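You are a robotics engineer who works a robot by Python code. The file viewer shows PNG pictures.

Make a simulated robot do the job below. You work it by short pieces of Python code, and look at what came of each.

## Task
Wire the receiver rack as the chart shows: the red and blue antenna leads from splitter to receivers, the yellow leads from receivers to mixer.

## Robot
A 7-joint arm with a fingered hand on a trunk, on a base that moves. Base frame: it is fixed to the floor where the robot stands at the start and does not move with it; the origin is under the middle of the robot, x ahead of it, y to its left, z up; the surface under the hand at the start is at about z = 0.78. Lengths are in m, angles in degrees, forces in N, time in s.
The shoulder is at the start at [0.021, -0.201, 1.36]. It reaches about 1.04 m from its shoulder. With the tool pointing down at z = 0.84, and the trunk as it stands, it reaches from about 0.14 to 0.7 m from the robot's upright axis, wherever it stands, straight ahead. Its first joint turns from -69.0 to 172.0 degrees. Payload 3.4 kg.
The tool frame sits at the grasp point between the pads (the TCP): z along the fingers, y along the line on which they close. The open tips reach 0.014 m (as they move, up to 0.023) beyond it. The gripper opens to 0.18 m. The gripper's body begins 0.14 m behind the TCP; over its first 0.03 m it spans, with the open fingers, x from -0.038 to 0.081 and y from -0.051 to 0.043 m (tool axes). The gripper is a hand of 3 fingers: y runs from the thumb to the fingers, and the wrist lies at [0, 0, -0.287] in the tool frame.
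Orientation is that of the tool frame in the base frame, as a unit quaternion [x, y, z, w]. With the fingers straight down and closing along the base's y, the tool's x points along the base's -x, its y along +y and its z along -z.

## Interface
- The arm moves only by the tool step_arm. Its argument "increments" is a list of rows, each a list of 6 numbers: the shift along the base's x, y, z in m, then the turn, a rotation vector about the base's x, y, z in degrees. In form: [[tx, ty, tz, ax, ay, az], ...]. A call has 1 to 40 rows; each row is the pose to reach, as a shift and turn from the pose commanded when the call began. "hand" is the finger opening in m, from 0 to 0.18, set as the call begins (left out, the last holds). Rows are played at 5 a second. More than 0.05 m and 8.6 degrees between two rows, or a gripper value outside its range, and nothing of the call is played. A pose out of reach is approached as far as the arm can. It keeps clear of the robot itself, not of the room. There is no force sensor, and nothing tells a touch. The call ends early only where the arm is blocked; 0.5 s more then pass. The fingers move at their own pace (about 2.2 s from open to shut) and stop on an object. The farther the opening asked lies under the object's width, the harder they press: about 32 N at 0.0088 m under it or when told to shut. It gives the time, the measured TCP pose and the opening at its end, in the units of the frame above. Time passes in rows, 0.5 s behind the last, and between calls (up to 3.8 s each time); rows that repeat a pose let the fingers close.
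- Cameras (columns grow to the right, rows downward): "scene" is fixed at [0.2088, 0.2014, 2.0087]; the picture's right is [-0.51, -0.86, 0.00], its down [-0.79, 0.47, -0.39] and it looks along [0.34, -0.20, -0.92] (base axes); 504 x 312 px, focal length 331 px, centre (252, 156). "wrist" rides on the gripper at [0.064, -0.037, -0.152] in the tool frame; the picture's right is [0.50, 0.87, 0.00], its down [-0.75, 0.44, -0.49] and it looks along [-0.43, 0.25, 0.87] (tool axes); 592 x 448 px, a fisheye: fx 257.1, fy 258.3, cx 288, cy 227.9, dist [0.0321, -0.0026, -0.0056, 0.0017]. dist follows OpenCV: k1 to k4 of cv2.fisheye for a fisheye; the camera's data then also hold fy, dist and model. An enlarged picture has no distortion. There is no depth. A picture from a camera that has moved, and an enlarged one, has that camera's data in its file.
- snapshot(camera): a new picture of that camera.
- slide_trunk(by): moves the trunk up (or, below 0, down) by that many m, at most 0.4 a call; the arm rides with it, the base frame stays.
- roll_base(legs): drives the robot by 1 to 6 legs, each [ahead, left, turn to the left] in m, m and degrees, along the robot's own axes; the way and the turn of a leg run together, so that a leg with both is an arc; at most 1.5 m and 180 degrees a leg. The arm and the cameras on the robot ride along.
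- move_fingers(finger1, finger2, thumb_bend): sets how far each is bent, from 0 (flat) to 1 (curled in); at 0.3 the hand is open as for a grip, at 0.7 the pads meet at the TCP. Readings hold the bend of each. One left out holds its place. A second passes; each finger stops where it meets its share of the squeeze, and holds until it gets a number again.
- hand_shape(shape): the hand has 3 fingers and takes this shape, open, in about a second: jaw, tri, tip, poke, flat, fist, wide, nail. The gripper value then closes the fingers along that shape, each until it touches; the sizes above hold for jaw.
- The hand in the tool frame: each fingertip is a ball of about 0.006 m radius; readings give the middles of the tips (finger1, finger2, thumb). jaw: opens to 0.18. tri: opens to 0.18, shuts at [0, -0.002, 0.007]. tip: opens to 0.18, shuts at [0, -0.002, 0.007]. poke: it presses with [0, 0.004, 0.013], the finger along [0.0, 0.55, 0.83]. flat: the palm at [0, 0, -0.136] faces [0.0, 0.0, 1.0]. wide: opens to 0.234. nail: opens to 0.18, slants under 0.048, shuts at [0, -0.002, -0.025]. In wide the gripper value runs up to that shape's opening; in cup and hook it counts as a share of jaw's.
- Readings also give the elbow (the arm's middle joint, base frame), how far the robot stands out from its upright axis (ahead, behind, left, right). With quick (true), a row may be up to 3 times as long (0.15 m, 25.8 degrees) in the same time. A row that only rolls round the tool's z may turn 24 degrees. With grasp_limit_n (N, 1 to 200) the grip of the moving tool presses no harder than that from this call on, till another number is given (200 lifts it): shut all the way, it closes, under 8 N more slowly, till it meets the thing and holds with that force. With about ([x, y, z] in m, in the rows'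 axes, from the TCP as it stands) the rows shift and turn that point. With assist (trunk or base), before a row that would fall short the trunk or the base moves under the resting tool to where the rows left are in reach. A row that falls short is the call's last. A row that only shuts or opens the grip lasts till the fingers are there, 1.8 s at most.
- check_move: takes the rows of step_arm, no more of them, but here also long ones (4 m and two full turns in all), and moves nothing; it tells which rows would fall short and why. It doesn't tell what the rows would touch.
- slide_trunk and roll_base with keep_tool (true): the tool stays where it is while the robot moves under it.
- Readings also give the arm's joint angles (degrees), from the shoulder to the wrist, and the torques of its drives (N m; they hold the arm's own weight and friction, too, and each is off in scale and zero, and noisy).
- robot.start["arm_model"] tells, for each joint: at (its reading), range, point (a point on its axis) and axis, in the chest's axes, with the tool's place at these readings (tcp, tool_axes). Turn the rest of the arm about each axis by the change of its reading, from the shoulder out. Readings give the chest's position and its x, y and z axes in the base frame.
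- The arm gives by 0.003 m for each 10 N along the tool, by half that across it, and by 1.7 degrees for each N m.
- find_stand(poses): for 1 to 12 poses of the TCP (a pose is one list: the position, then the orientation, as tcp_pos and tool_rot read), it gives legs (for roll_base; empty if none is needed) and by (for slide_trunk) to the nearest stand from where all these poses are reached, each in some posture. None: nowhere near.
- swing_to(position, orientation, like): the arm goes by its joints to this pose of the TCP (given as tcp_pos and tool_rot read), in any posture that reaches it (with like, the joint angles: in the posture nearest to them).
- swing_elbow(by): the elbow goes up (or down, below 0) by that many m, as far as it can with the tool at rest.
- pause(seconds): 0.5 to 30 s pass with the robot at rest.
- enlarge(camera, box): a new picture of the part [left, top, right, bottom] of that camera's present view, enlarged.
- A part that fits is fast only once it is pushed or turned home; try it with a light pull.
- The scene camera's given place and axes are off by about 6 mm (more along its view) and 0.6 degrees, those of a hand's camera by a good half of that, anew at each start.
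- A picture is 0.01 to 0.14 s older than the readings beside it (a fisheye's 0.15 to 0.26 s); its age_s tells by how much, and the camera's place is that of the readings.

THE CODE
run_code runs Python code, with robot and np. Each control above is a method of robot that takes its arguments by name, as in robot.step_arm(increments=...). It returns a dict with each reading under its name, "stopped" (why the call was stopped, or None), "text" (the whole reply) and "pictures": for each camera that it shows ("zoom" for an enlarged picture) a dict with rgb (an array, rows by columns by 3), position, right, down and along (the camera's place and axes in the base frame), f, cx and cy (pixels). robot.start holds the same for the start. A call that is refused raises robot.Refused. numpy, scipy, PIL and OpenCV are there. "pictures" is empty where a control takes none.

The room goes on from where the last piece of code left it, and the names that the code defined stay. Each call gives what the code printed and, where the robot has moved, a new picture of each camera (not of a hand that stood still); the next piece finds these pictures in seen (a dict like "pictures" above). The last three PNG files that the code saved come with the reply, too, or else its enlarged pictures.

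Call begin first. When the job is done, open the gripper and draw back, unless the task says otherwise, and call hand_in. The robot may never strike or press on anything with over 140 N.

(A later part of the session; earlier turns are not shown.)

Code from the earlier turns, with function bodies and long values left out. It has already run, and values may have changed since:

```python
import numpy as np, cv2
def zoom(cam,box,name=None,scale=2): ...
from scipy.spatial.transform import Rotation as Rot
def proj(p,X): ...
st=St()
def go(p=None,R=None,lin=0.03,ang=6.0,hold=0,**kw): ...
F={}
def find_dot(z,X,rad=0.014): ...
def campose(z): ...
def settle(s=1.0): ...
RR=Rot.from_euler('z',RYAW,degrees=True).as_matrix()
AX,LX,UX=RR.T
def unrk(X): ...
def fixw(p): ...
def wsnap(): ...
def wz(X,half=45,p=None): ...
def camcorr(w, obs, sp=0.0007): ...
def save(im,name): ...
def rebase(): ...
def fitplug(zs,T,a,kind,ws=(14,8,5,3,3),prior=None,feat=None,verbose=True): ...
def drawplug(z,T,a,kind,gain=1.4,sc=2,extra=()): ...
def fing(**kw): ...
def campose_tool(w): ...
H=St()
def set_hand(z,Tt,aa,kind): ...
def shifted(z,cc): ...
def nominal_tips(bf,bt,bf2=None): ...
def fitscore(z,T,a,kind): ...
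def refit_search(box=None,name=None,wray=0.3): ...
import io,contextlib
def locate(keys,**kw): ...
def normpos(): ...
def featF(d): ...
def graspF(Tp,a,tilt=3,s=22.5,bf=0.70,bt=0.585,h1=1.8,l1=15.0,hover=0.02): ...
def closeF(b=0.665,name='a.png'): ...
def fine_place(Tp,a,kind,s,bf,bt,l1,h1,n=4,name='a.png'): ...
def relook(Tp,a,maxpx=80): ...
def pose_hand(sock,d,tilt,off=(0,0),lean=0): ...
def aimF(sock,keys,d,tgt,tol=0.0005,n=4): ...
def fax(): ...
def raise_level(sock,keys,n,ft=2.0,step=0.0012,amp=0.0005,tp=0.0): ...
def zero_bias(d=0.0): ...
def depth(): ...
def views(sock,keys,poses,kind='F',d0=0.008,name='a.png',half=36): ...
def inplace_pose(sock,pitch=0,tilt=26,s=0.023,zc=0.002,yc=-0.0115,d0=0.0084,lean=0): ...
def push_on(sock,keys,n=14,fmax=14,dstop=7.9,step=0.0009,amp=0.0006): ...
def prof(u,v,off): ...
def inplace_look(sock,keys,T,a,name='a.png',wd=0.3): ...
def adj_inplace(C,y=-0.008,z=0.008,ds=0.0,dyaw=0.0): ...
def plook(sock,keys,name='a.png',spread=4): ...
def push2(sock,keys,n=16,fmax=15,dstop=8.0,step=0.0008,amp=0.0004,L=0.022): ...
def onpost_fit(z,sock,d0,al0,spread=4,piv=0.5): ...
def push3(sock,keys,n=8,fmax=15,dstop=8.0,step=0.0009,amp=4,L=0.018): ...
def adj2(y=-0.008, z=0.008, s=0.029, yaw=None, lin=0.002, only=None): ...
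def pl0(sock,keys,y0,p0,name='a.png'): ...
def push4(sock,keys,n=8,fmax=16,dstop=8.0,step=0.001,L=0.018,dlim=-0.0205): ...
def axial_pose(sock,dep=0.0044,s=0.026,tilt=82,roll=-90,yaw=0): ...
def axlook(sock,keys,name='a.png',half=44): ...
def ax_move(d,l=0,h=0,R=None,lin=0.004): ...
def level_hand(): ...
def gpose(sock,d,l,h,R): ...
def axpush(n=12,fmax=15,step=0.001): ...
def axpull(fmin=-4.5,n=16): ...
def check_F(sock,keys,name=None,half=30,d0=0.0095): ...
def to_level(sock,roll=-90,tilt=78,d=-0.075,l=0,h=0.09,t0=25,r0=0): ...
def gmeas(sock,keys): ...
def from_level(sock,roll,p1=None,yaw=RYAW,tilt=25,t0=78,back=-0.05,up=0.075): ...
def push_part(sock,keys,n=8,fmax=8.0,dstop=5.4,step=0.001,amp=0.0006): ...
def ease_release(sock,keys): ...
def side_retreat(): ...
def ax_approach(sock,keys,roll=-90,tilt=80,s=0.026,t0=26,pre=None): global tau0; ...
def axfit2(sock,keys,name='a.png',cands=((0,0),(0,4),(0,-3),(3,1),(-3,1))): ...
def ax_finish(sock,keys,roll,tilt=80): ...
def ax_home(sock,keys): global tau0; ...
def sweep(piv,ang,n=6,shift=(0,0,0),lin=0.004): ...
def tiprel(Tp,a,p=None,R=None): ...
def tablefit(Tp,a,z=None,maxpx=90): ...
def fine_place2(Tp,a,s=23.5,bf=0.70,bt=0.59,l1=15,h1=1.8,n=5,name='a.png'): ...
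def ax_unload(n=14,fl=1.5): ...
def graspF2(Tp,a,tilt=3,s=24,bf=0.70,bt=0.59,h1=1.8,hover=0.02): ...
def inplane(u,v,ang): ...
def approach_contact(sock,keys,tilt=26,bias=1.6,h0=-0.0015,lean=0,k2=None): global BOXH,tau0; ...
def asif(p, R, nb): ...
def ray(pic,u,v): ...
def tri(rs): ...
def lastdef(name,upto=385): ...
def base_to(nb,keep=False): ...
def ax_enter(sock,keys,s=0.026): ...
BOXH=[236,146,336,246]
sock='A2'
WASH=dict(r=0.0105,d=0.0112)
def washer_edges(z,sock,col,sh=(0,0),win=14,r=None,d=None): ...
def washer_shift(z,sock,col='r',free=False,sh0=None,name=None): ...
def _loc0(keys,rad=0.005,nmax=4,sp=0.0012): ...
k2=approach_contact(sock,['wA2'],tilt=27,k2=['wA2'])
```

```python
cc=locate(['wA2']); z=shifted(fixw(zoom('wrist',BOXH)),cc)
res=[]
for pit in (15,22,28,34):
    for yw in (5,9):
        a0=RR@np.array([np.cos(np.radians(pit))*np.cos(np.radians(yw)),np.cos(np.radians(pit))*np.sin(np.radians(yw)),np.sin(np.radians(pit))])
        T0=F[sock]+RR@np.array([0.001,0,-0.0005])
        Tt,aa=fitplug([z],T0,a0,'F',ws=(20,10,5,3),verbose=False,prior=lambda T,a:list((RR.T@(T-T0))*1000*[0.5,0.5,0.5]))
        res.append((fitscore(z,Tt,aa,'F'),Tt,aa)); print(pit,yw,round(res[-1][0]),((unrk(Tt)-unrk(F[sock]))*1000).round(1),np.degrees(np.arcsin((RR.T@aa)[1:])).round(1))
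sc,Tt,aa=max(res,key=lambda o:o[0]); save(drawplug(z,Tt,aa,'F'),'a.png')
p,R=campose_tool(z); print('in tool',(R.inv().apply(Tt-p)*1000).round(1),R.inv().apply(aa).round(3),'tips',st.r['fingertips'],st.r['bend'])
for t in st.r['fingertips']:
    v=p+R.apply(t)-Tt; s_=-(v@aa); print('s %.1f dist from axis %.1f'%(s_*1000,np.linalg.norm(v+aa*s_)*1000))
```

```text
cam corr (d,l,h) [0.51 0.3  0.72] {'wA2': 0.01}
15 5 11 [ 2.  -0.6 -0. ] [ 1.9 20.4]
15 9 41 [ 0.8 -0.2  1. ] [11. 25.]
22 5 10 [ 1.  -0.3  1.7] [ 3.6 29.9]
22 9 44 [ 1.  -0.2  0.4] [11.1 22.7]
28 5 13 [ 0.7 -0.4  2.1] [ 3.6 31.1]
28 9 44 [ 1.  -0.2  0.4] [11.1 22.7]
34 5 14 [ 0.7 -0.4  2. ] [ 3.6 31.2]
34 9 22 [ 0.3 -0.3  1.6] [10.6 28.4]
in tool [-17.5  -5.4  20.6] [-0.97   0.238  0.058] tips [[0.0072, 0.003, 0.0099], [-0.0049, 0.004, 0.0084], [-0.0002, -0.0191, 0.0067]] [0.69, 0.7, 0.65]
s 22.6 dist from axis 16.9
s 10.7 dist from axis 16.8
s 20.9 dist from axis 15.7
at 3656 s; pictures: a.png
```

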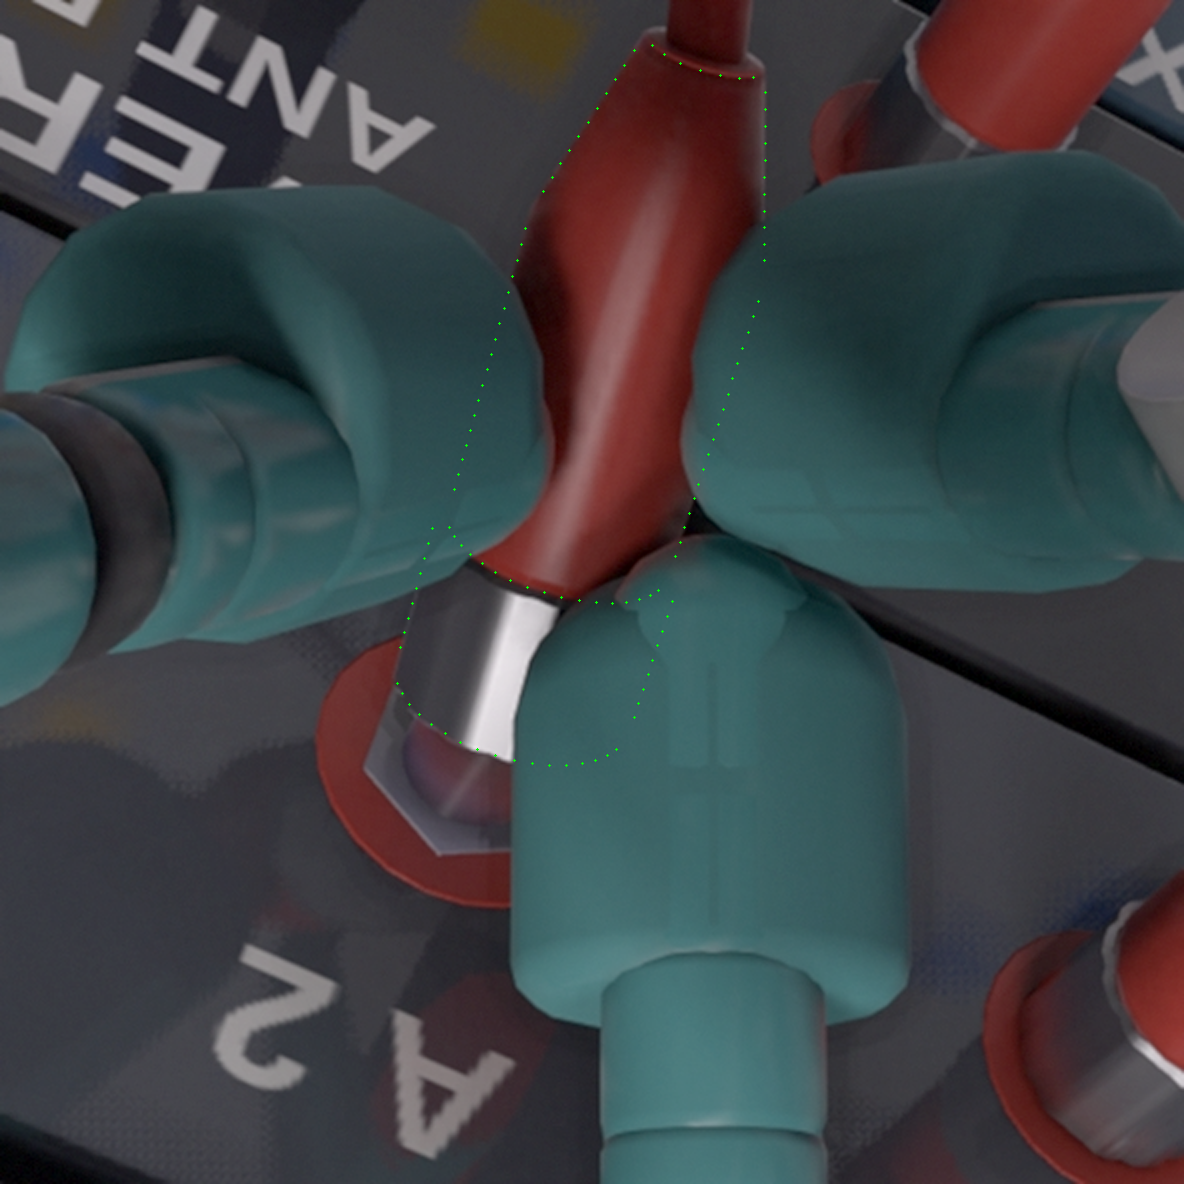

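```python
H.rg=None
def hangfit(Tt,aa,name=None):
    with contextlib.redirect_stdout(io.StringIO()): cc=locate(['wA2'])
    z=shifted(fixw(zoom('wrist',BOXH)),cc); T0=F[sock]+RR@np.array([0.001,-0.0002,0.0])
    out=[]
    for ws in [(20,10,5,3),(8,5,3)]:
        T1,a1=fitplug([z],Tt,aa,'F',ws=ws,verbose=False,prior=lambda T,a:list((RR.T@(T-T0))*1000*[0.7,0.7,0.7])); out.append((fitscore(z,T1,a1,'F'),T1,a1))
    sc,T1,a1=max(out,key=lambda o:o[0]); set_hand(z,T1,a1,'F'); p,R=campose_tool(z)
    Tl=R.inv().apply(T1-p); al=R.inv().apply(a1); lt=np.cross(al,[0,0,1.]); lt/=np.linalg.norm(lt); lt*=np.sign(lt[1]); up=np.cross(al,lt); up*=-np.sign(up[2])
    rl=np.array([[-(t-Tl)@al,(t-Tl)@lt,(t-Tl)@up] for t in nominal_tips(0.70,H.bt)])*1000
    print('sc %.0f'%sc,'tip',((unrk(T1)-unrk(F[sock]))*1000).round(1),'y/p',np.degrees(np.arcsin((RR.T@a1)[1:])).round(1),'al',al.round(3),'tips (s,l,h)',rl.round(1).tolist(),H.loc.strip()[9:])
    if name: save(drawplug(z,T1,a1,'F'),name)
    return T1,a1,rl,al,(R.apply(lt),R.apply(up)),sc
fing(thumb_bend=0.60); H.bt=0.60
Tt,aa,rl,al,(lw,uw),sc=hangfit(Tt,aa)
if sc>30:
    go(st.p+uw*0.002,lin=0.002)
    dR=Rot.from_rotvec(st.R.apply([0,0,1])*np.arctan2(-al[1],-al[0]))
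    Cc=st.p+st.R.apply([0,-0.0075,0.007]); Rn=dR*st.R; pn=Cc+dR.apply(st.p-Cc)
    print('check',Rn.inv().apply(aa).round(3))
    go(pn-aa*0.004,Rn,lin=0.002,ang=2); settle(1)
    Tt,aa,rl,al,(lw,uw),sc=hangfit(Tt,aa,'a.png')
```

```text
bend [0.7, 0.7, 0.6] gap 0.0179 tips [[6.4, 3.2, 7.5], [-5.8, 2.9, 6.9], [-0.9, -29.3, 7.8]]
sc 83 tip [ 1.  -0.3  0.3] y/p [10.7 24.3] al [-0.973  0.23   0.031] tips (s,l,h) [[21.0, 14.0, 12.7], [10.1, 11.4, 13.0], [23.1, -19.2, 12.6]] (d,l,h) [0.52 0.3  0.73] {'wA2': 0.01}
check [-0.999 -0.     0.032]
sc 84 tip [ 1.4 -0.1  0.3] y/p [10.9 25.3] al [-1.     0.004  0.015] tips (s,l,h) [[26.4, 12.9, 14.7], [15.1, 12.8, 14.9], [20.9, -19.9, 14.8]] (d,l,h) [1.02 1.02 1.57] {'wA2': 0.03}
at 3660 s; pictures: scene, wrist, a.png
```

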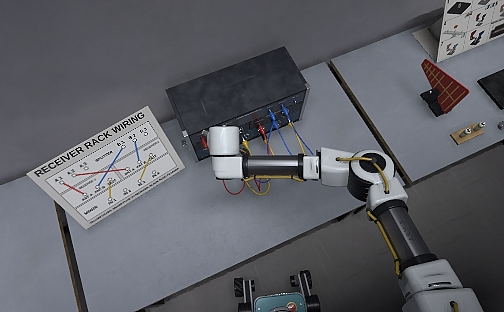

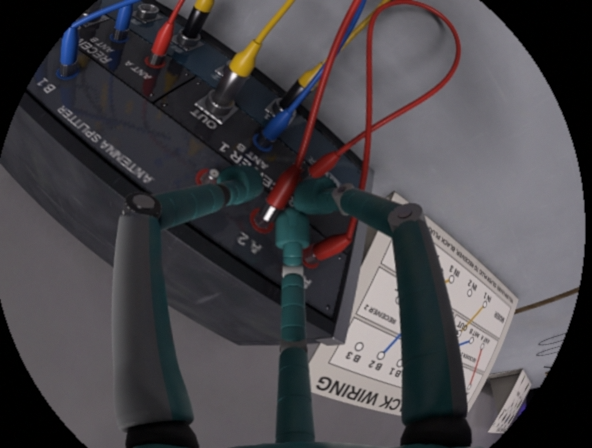

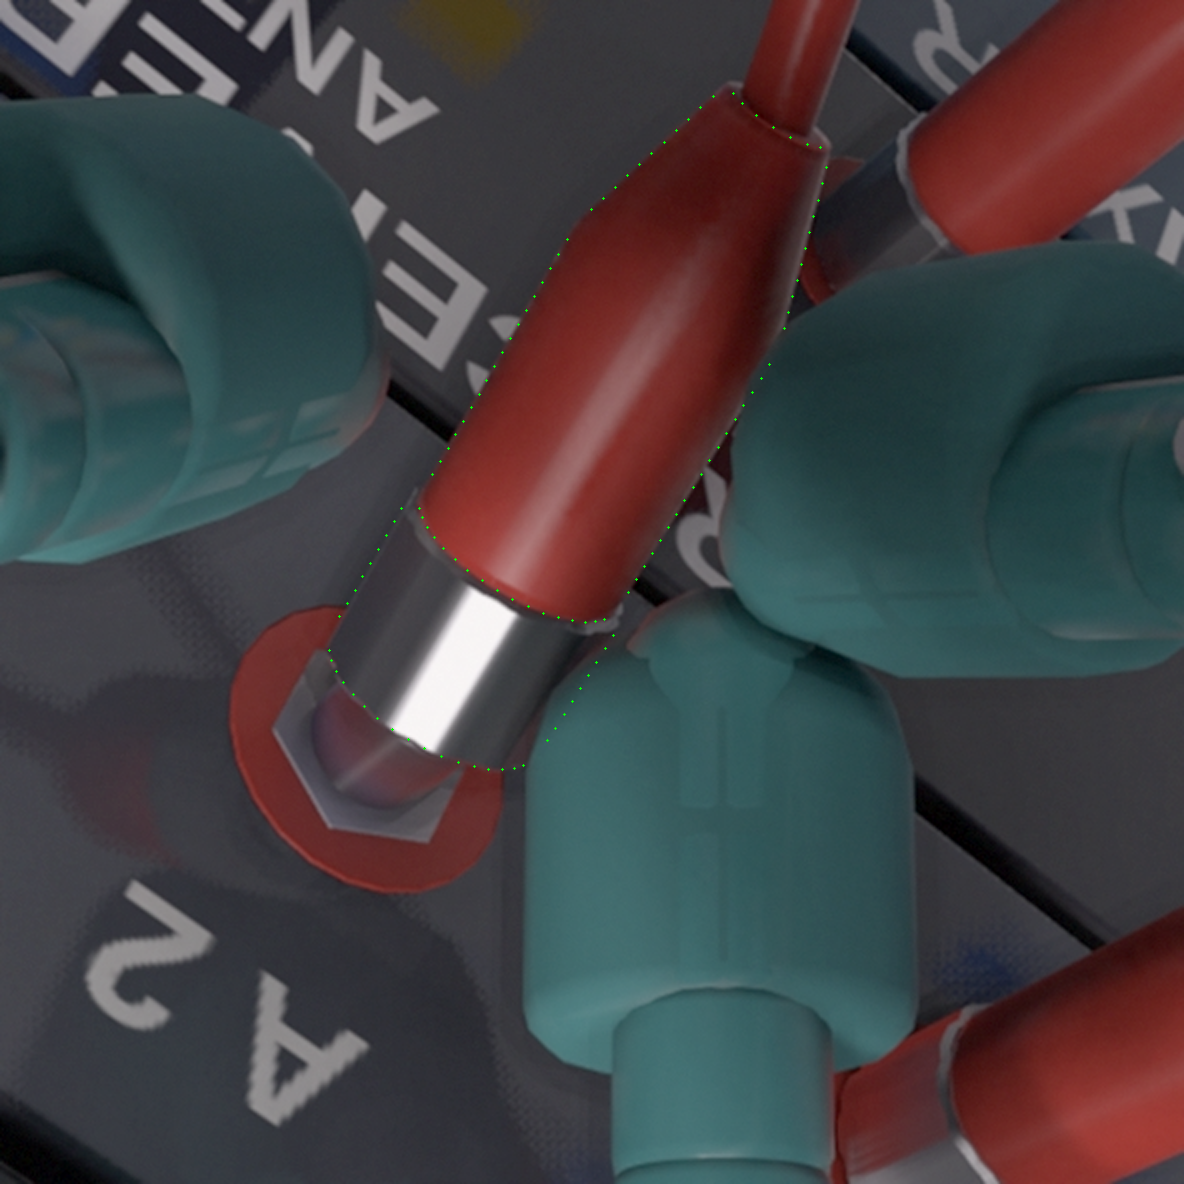

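```python
def hstep(s,l,h):
    ds=s-(rl[2,0]+rl[:2,0].mean())/2; dl=l-rl[:2,1].mean(); dh=h-rl[:,2].mean()
    p=st.p-aa*ds/1000+lw*dl/1000
    if np.hypot(ds,dl)>1: go(p,lin=0.002); settle(0.5)
    go(p+uw*dh/1000,lin=0.0015); settle(0.8)
hstep(24.5,15.8,8); Tt,aa,rl,al,(lw,uw),sc=hangfit(Tt,aa,'b.png')
if sc>40:
    hstep(24.5,15.5,0.8); Tt,aa,rl,al,(lw,uw),sc=hangfit(Tt,aa,'a.png')
```

```text
sc 89 tip [ 0.3 -0.4  1. ] y/p [10.9 25.2] al [-1.     0.004  0.016] tips (s,l,h) [[30.4, 15.1, 8.5], [19.2, 15.1, 8.7], [24.9, -17.6, 8.6]] (d,l,h) [-0.51  0.07 -0.63] {'wA2': 0.01}
sc 80 tip [ 1.7 -0.1  0.1] y/p [11.  25.5] al [-1.     0.005  0.011] tips (s,l,h) [[30.4, 16.2, 1.4], [19.1, 16.1, 1.5], [24.9, -16.6, 1.5]] (d,l,h) [0.38 0.52 0.7 ] {'wA2': 0.01}
at 3666 s; pictures: scene, wrist, b.png, a.png
```

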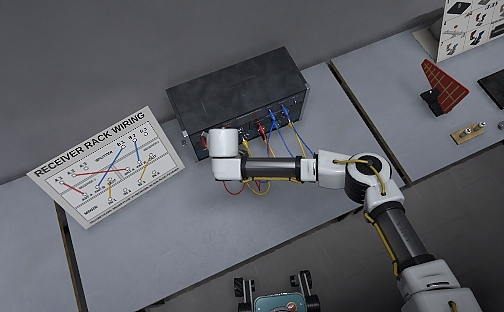

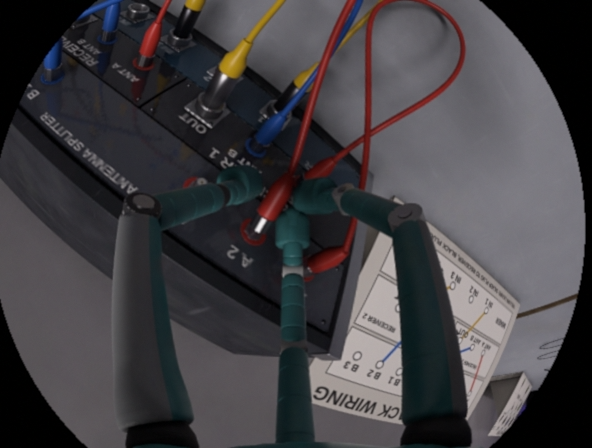

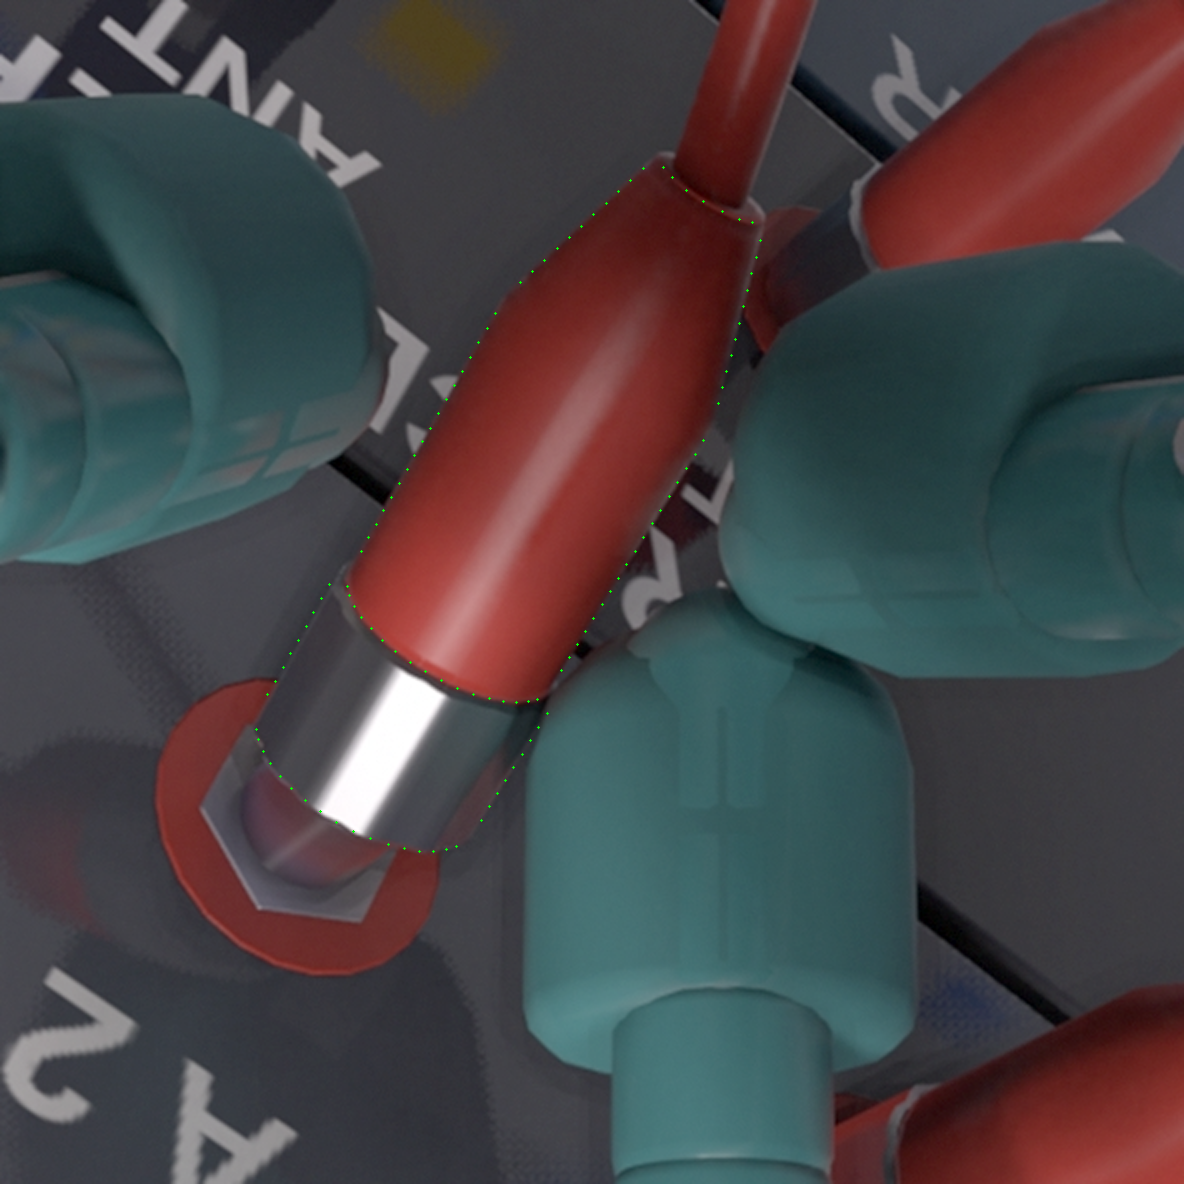

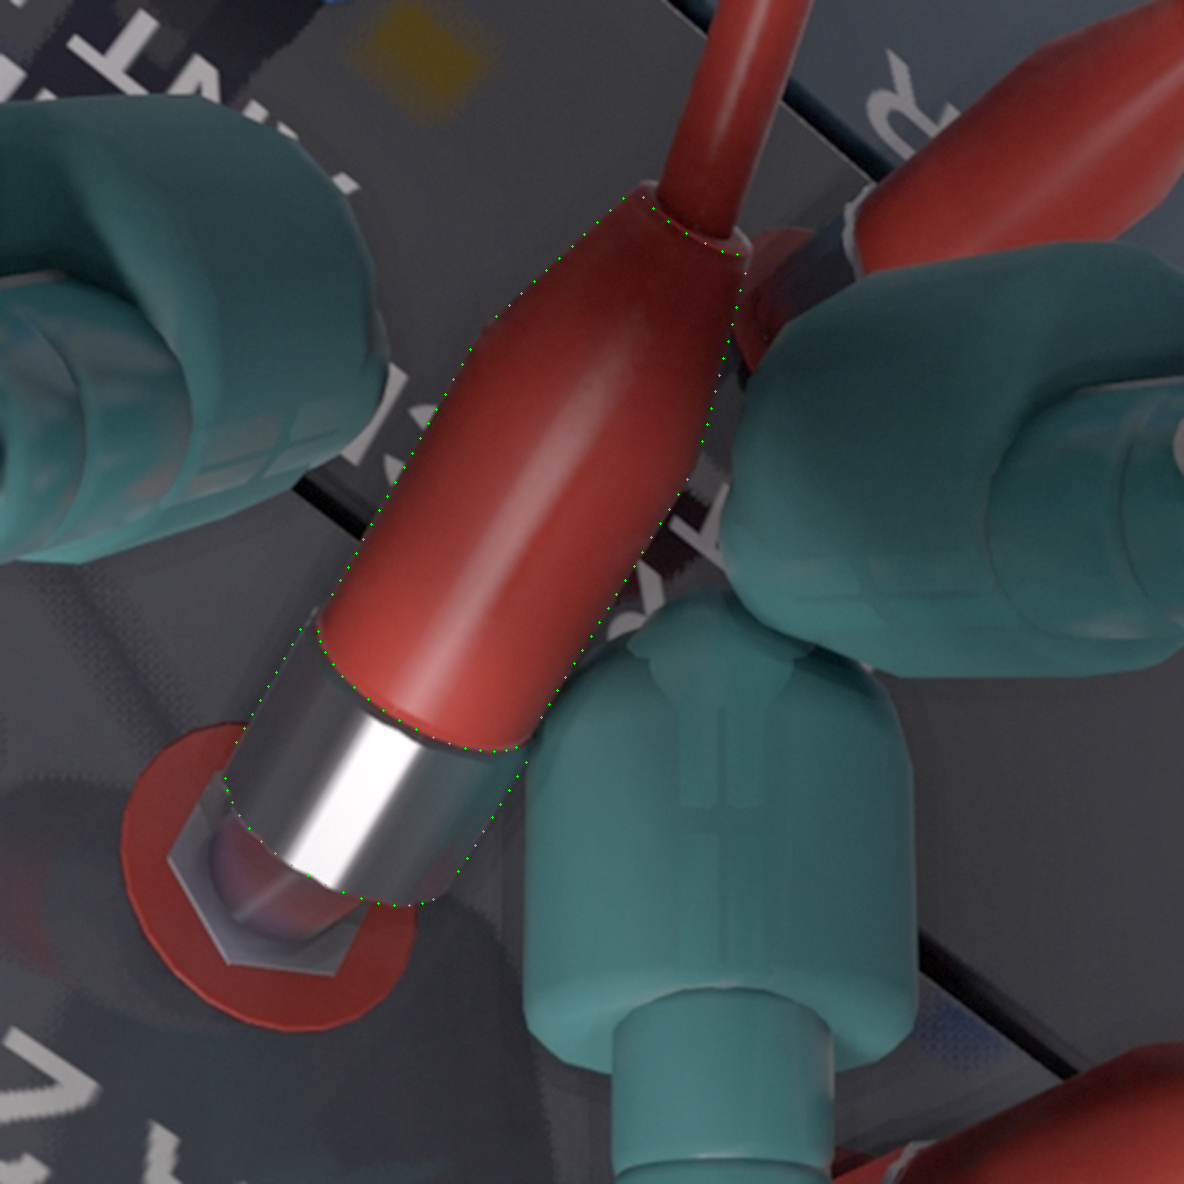

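```python
hstep(24.5,13.9,0.3); Tt,aa,rl,al,(lw,uw),sc=hangfit(Tt,aa,'b.png')
if sc>35 and abs(rl[:,2].mean())<1.6 and rl[:2,1].mean()<15.2:
    fing(thumb_bend=0.62); fing(thumb_bend=0.65); settle(0.8); print(st.r['bend'],st.r['fingertips'])
    z,Tt,aa=refit_search(name='a.png'); print('z at grip %.1f'%((H.Tt-H.at*H.Tt[0]/H.at[0])[2]*1000))
```

```text
sc 68 tip [ 0.6 -0.3  0.7] y/p [11.1 25.2] al [-1.     0.007  0.014] tips (s,l,h) [[29.5, 13.9, 0.5], [18.2, 13.9, 0.6], [24.1, -18.9, 0.6]] (d,l,h) [0.61 0.82 1.13] {'wA2': 0.02}
bend [0.7, 0.7, 0.62] gap 0.013 tips [[6.4, 3.2, 7.5], [-5.8, 2.9, 6.9], [-0.1, -23.4, 6.6]]
bend [0.7, 0.7, 0.64] gap 0.0083 tips [[5.0, 4.2, 7.2], [-6.0, 3.4, 7.3], [0.0, -18.1, 6.9]]
[0.7, 0.7, 0.64] [[0.0057, 0.0036, 0.0076], [-0.006, 0.0034, 0.0073], [0.0, -0.0181, 0.0069]]
  score 53 in tool: tip [-24.1  -9.9   8. ] axis [-0.995 -0.1    0.011] moved [-0.1  0.5 -0.2] turned 6.1
z at grip 7.8
at 3672 s; pictures: scene, wrist, b.png, a.png
```

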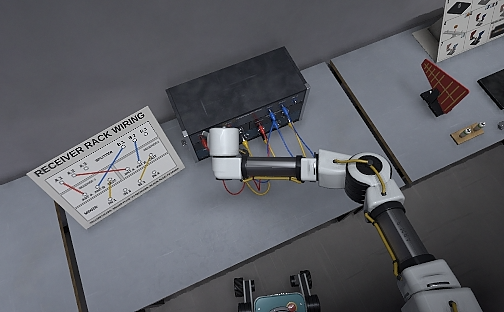

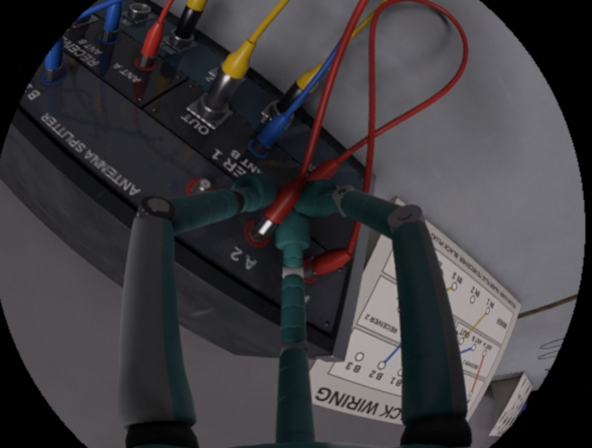

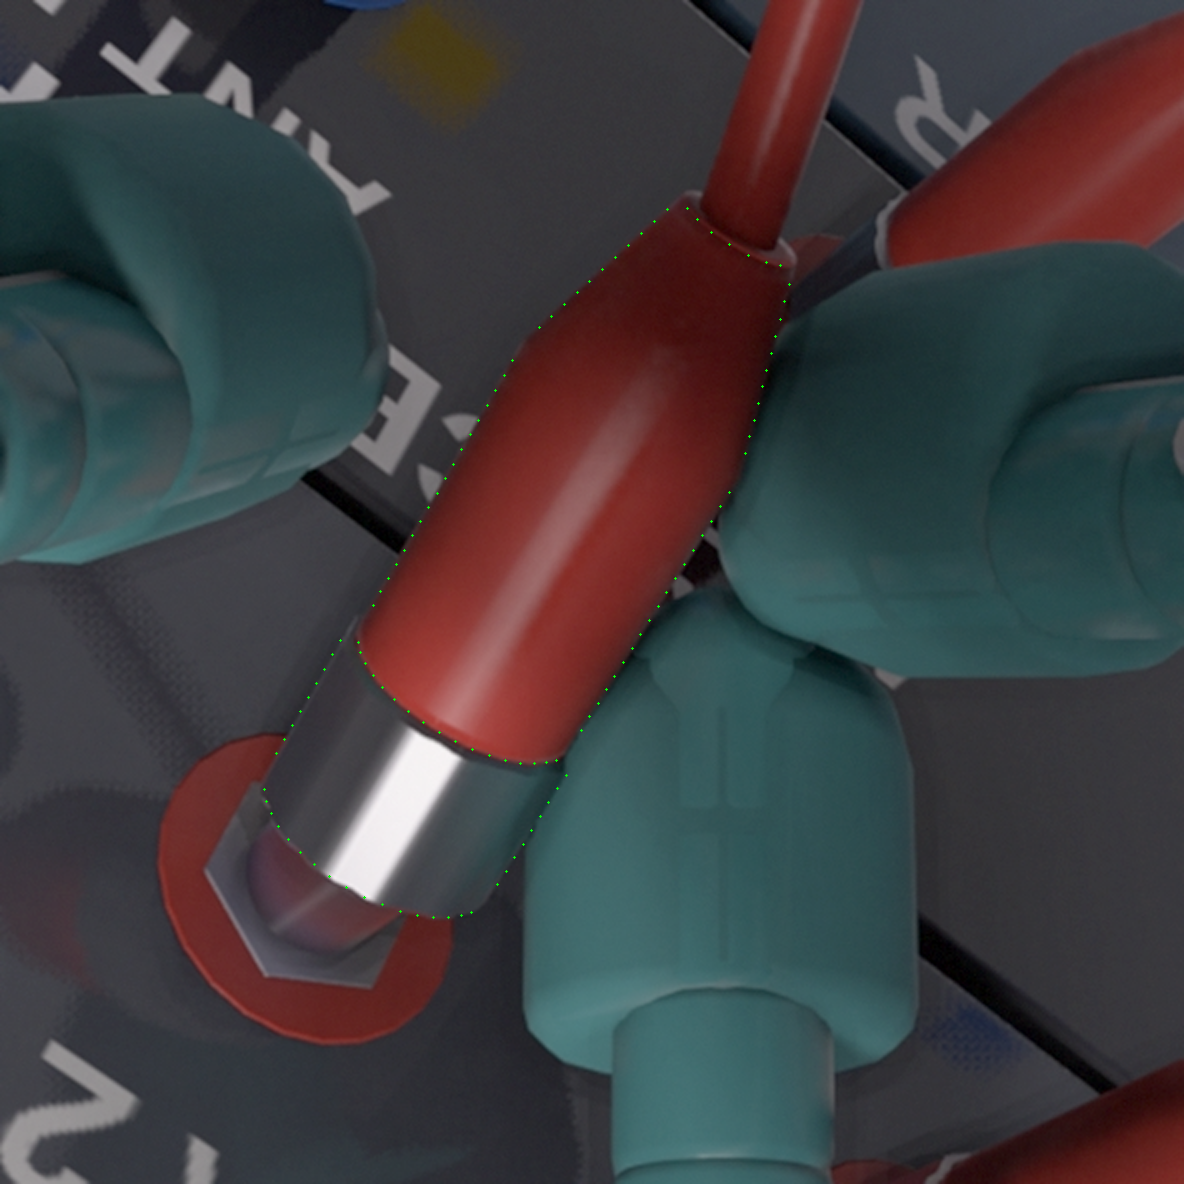

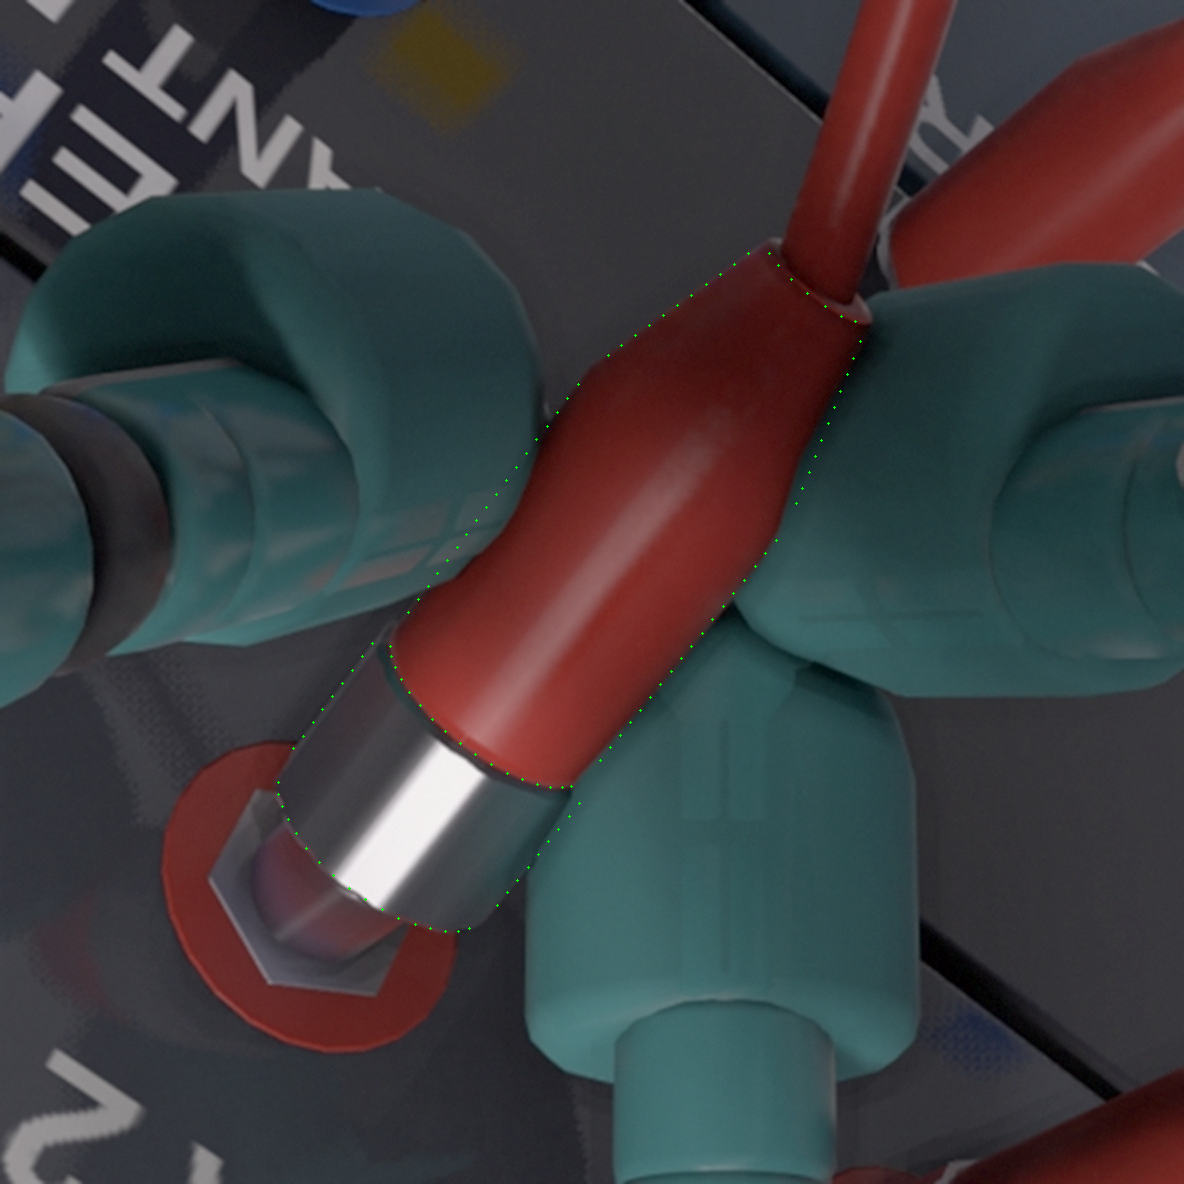

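```python
aa=st.R.apply(H.at); go(st.p-AX*0.004-LX*0.0015,lin=0.002); go(st.p-AX*0.010,lin=0.003); settle(0.8); rebase()
z,Tt,aa=refit_search(name='b.png'); z,Tt,aa=refit_search(); print('z at grip %.1f'%((H.Tt-H.at*H.Tt[0]/H.at[0])[2]*1000),st.r['bend'],st.r['fingertips'])
k2=approach_contact(sock,['wA2'],tilt=26,k2=['wA2']); print(k2, normpos(), H.loc)
```

```text
score 45 in tool: tip [-24.3  -8.1   6.6] axis [-0.998 -0.039 -0.049] moved [-0.2  1.9 -1.5] turned 4.9
  score 45 in tool: tip [-24.3  -8.1   6.6] axis [-0.998 -0.04  -0.05 ] moved [-0. -0.  0.] turned 0.0
z at grip 7.8 [0.7, 0.7, 0.64] [[0.006, 0.0042, 0.0087], [-0.006, 0.0034, 0.0073], [0.0, -0.0181, 0.0069]]
cam corr (d,l,h) [0.92 0.66 1.6 ] {'wA2': 0.03} [-24.2  -8.    6.6] [-0.998 -0.037 -0.047] 169.49 47
   aim [-9.61 -0.27  0.46] [ 0.3 28.5] 0 46
   aim [-2.07  0.68 -3.65] [ 0.4 28.6] 0 47
   aim [-4.81 -0.38 -0.88] [ 0.5 28.7] 0 46
e [-3.4  -0.5  -1.23] norm [ 0.38 -3.66] y/p [ 0.5 27.4] F -0.1 fv [ 0.6  0.  -0.8] eff -2.8 cc 0 sc 46 fx [6.0, -6.0]
e [-3.18 -0.38 -1.43] norm [ 0.44 -3.7 ] y/p [ 0.5 27.4] F -0.1 fv [-0.2  0.   0.2] eff -2.8 cc 0 sc 44 fx [6.0, -6.0]
e [-1.52 -0.51 -0.53] norm [-0.12 -1.62] y/p [ 0.5 27.5] F -0.1 fv [-0.5 -0.1  0.6] eff -2.8 cc 0 sc 42 fx [6.0, -6.0]
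e [ 0.46  0.68 -2.32] norm [ 0.56 -1.99] y/p [ 0.5 27.4] F -0.3 fv [-0.4  0.   0.1] eff -2.7 cc 0 sc 46 fx [6.0, -6.0]
e [ 1.63  0.39 -2.35] norm [-0.02 -1.19] y/p [ 0.5 27.4] F -0.3 fv [ 0.1  0.2 -0.5] eff -2.7 cc 0 sc 44 fx [6.0, -6.0]
e [ 1.56  0.43 -2.39] norm [ 0.03 -1.28] y/p [ 0.5 27.4] F -0.2 fv [-0.   0.2 -0.3] eff -2.7 cc 0 sc 47 fx [6.0, -6.0]
e [ 1.64  0.52 -1.18] norm [ 0.1  -0.02] y/p [ 1.4 28.9] F -0.3 fv [-0.   0.3 -0.3] eff -4.4 cc 0 sc 49 fx [6.0, -6.0]
e [ 2.34  0.52 -1.38] norm [-0.1   0.28] y/p [ 2.  30.3] F 1.6 fv [ 1.9  0.  -0.3] eff -6.1 cc 0 sc 49 fx [6.0, -4.8]
['wA2'] [-0.0991  0.2833]   cam corr (d,l,h) [0.56 0.36 0.92] {'wA2': 0.02}

at 3691 s; pictures: scene, wrist, b.png, a.png
```

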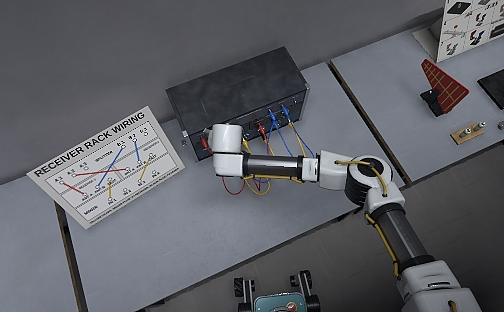

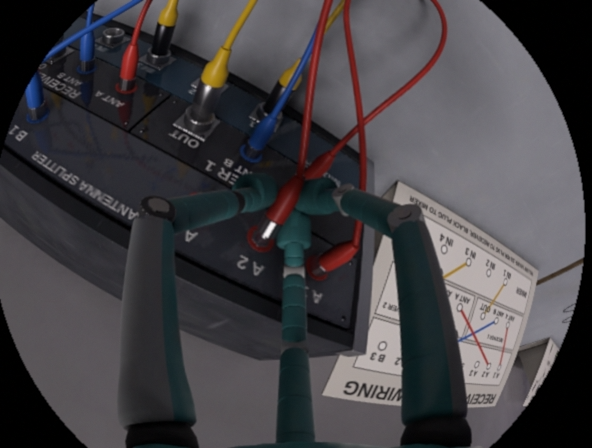

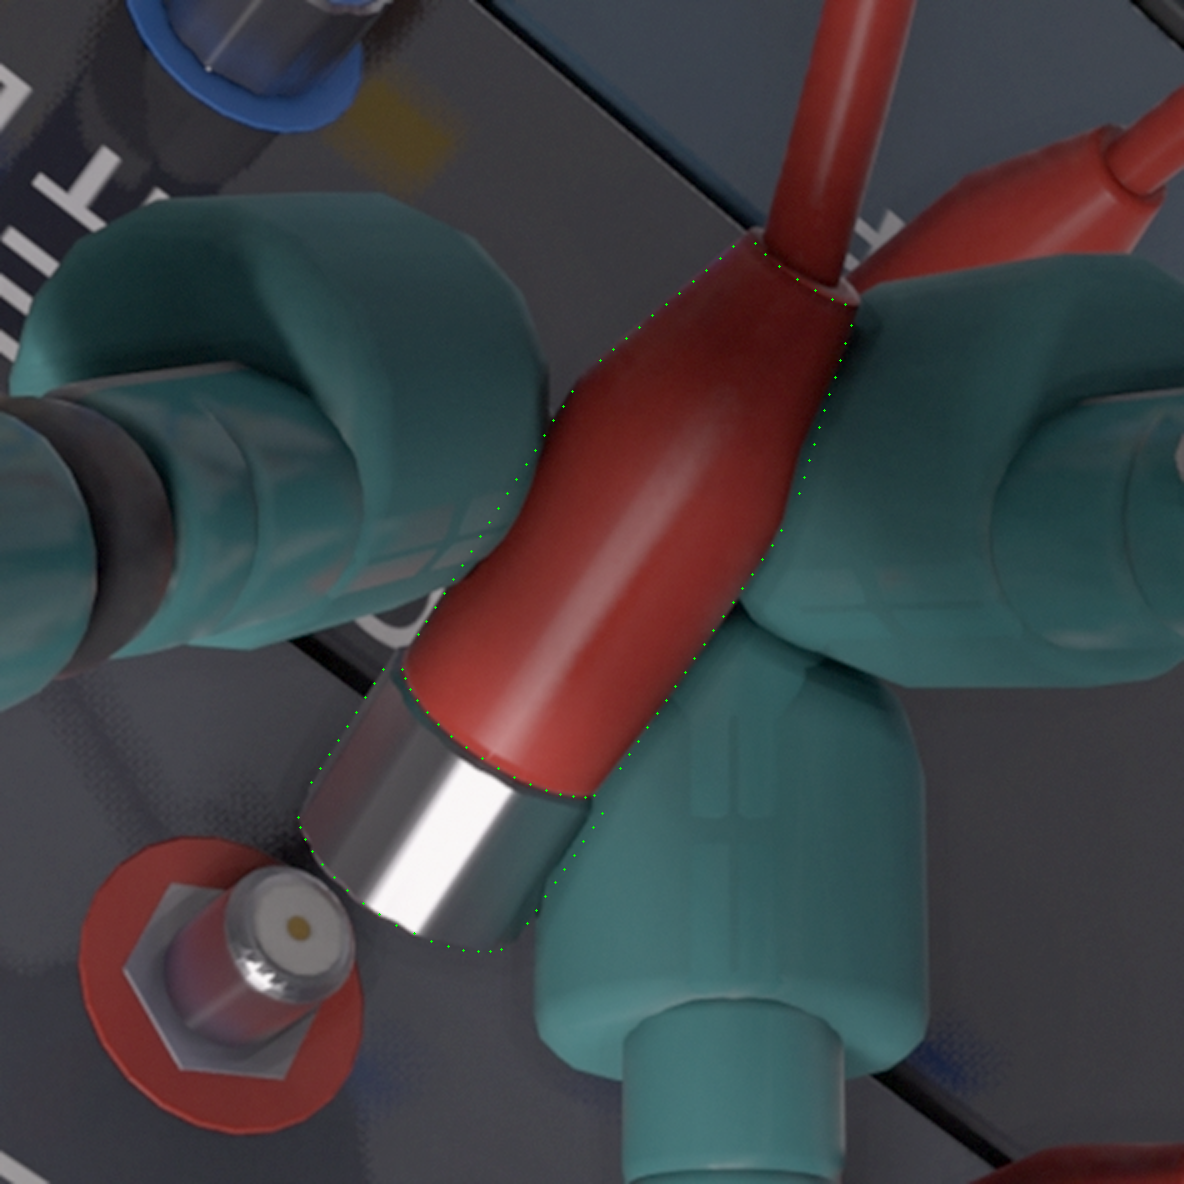

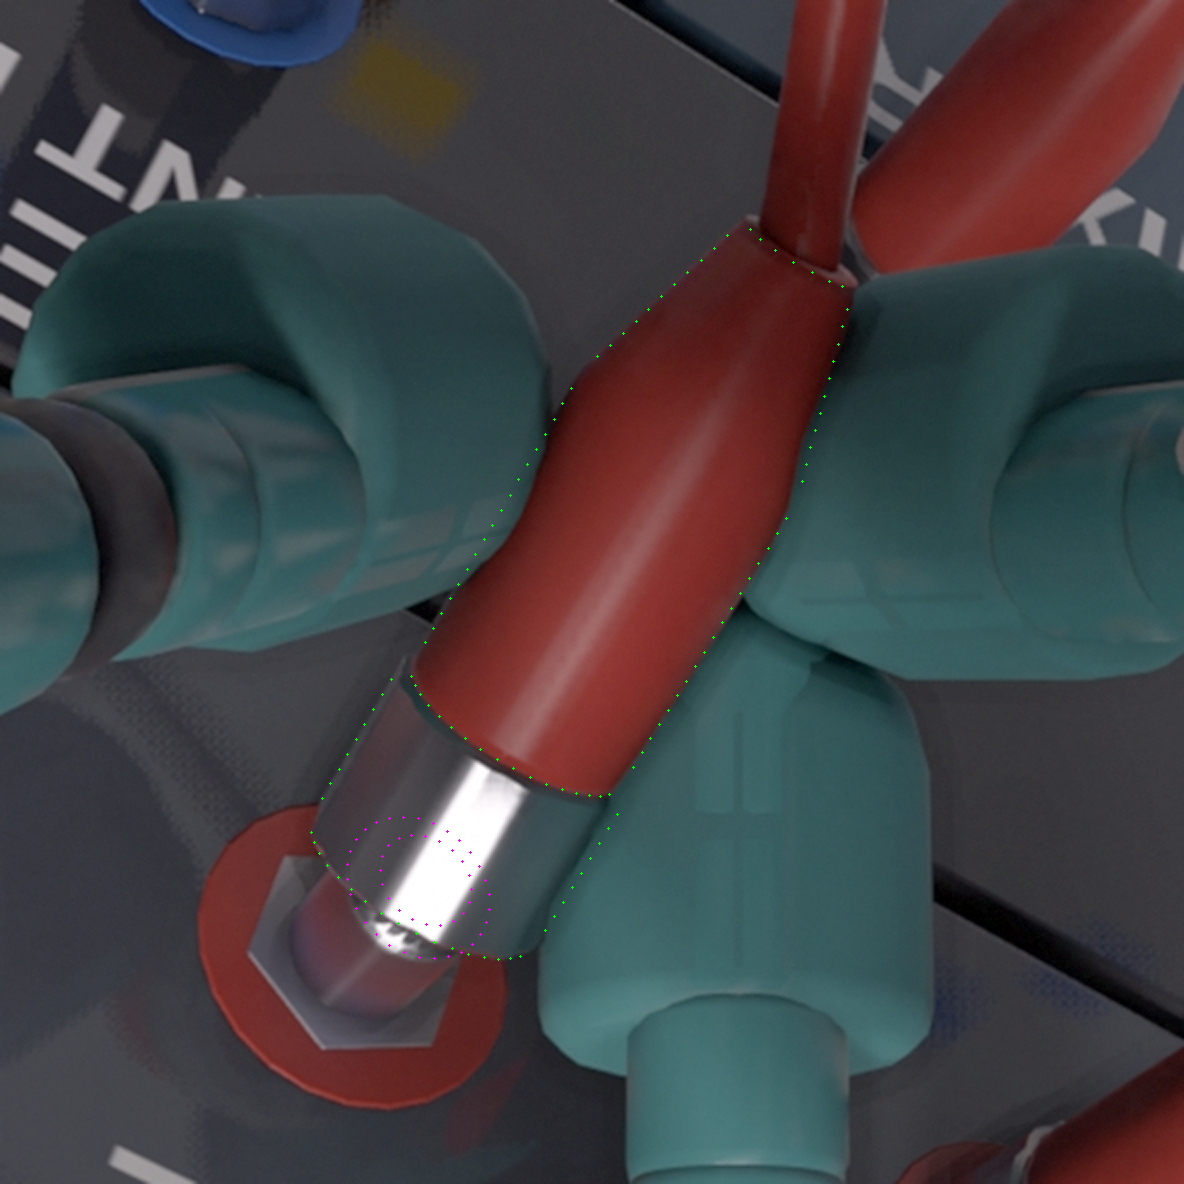

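```python
print(raise_level(sock,k2,14,ft=2.3,step=0.0016))
```

```text
e [ 2.49  0.46 -1.21] norm [-0.19  0.58] y/p [ 1.5 27.4] F 3.8 fv [2.7 0.6 1.2] eff -2.8 cc 0 sc 49 fx [6.0, -4.8]
e [ 3.44  0.51 -1.28] norm [-0.35  1.22] y/p [-0.4 21.8] F 3.5 fv [2.6 1.  0.9] eff 3.4 cc 0 sc 49 fx [6.0, -4.8]
e [ 2.02  0.01 -0.24] norm [-0.49  1.24] y/p [-0. 18.] F 3.9 fv [1.7 0.8 2.3] eff 7.6 cc 0 sc 46 fx [5.8, -4.8]
e [ 4.4   0.44 -1.43] norm [-0.68  1.84] y/p [-0.1 12.6] F 3.7 fv [2.6 0.8 1.1] eff 13.0 cc 0 sc 48 fx [5.8, -4.8]
e [ 5.56  0.7  -1.93] norm [-0.71  2.26] y/p [1.2 7. ] F 3.9 fv [2.8 0.8 1.1] eff 18.8 cc 0 sc 43 fx [5.7, -4.8]
e [ 5.53 -0.15 -0.34] norm [-1.53  3.83] y/p [-6.2  3.5] F 1.0 fv [0.8 0.1 0.2] eff 22.2 cc 0 sc 26 fx [5.8, -5.4]
e [5.38 0.16 1.64] norm [-1.15  5.64] y/p [-4.3  7.5] F 1.4 fv [ 1.6 -0.6 -0.2] eff 18.2 cc 0 sc 24 fx [5.8, -5.7]
e [ 6.89 -0.04  2.47] norm [-1.79  7.65] y/p [-1.7  6.7] F 1.1 fv [ 0.9 -0.8  0.4] eff 19.0 cc 0 sc 25 fx [5.8, -4.9]
e [ 6.51 -0.03  2.33] norm [-1.65  7.29] y/p [-1.8  1.8] F 1.5 fv [ 2.2 -0.5 -0.7] eff 24.0 cc 0 sc 22 fx [5.8, -4.9]
e [7.18 0.29 0.3 ] norm [-1.51  5.94] y/p [ 2.  -9.5] F 1.4 fv [ 1.8 -0.7 -0.4] eff 35.3 cc 0 sc 21 fx [5.8, -6.3]
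2
at 3710 s; pictures: scene, wrist, a.png
```

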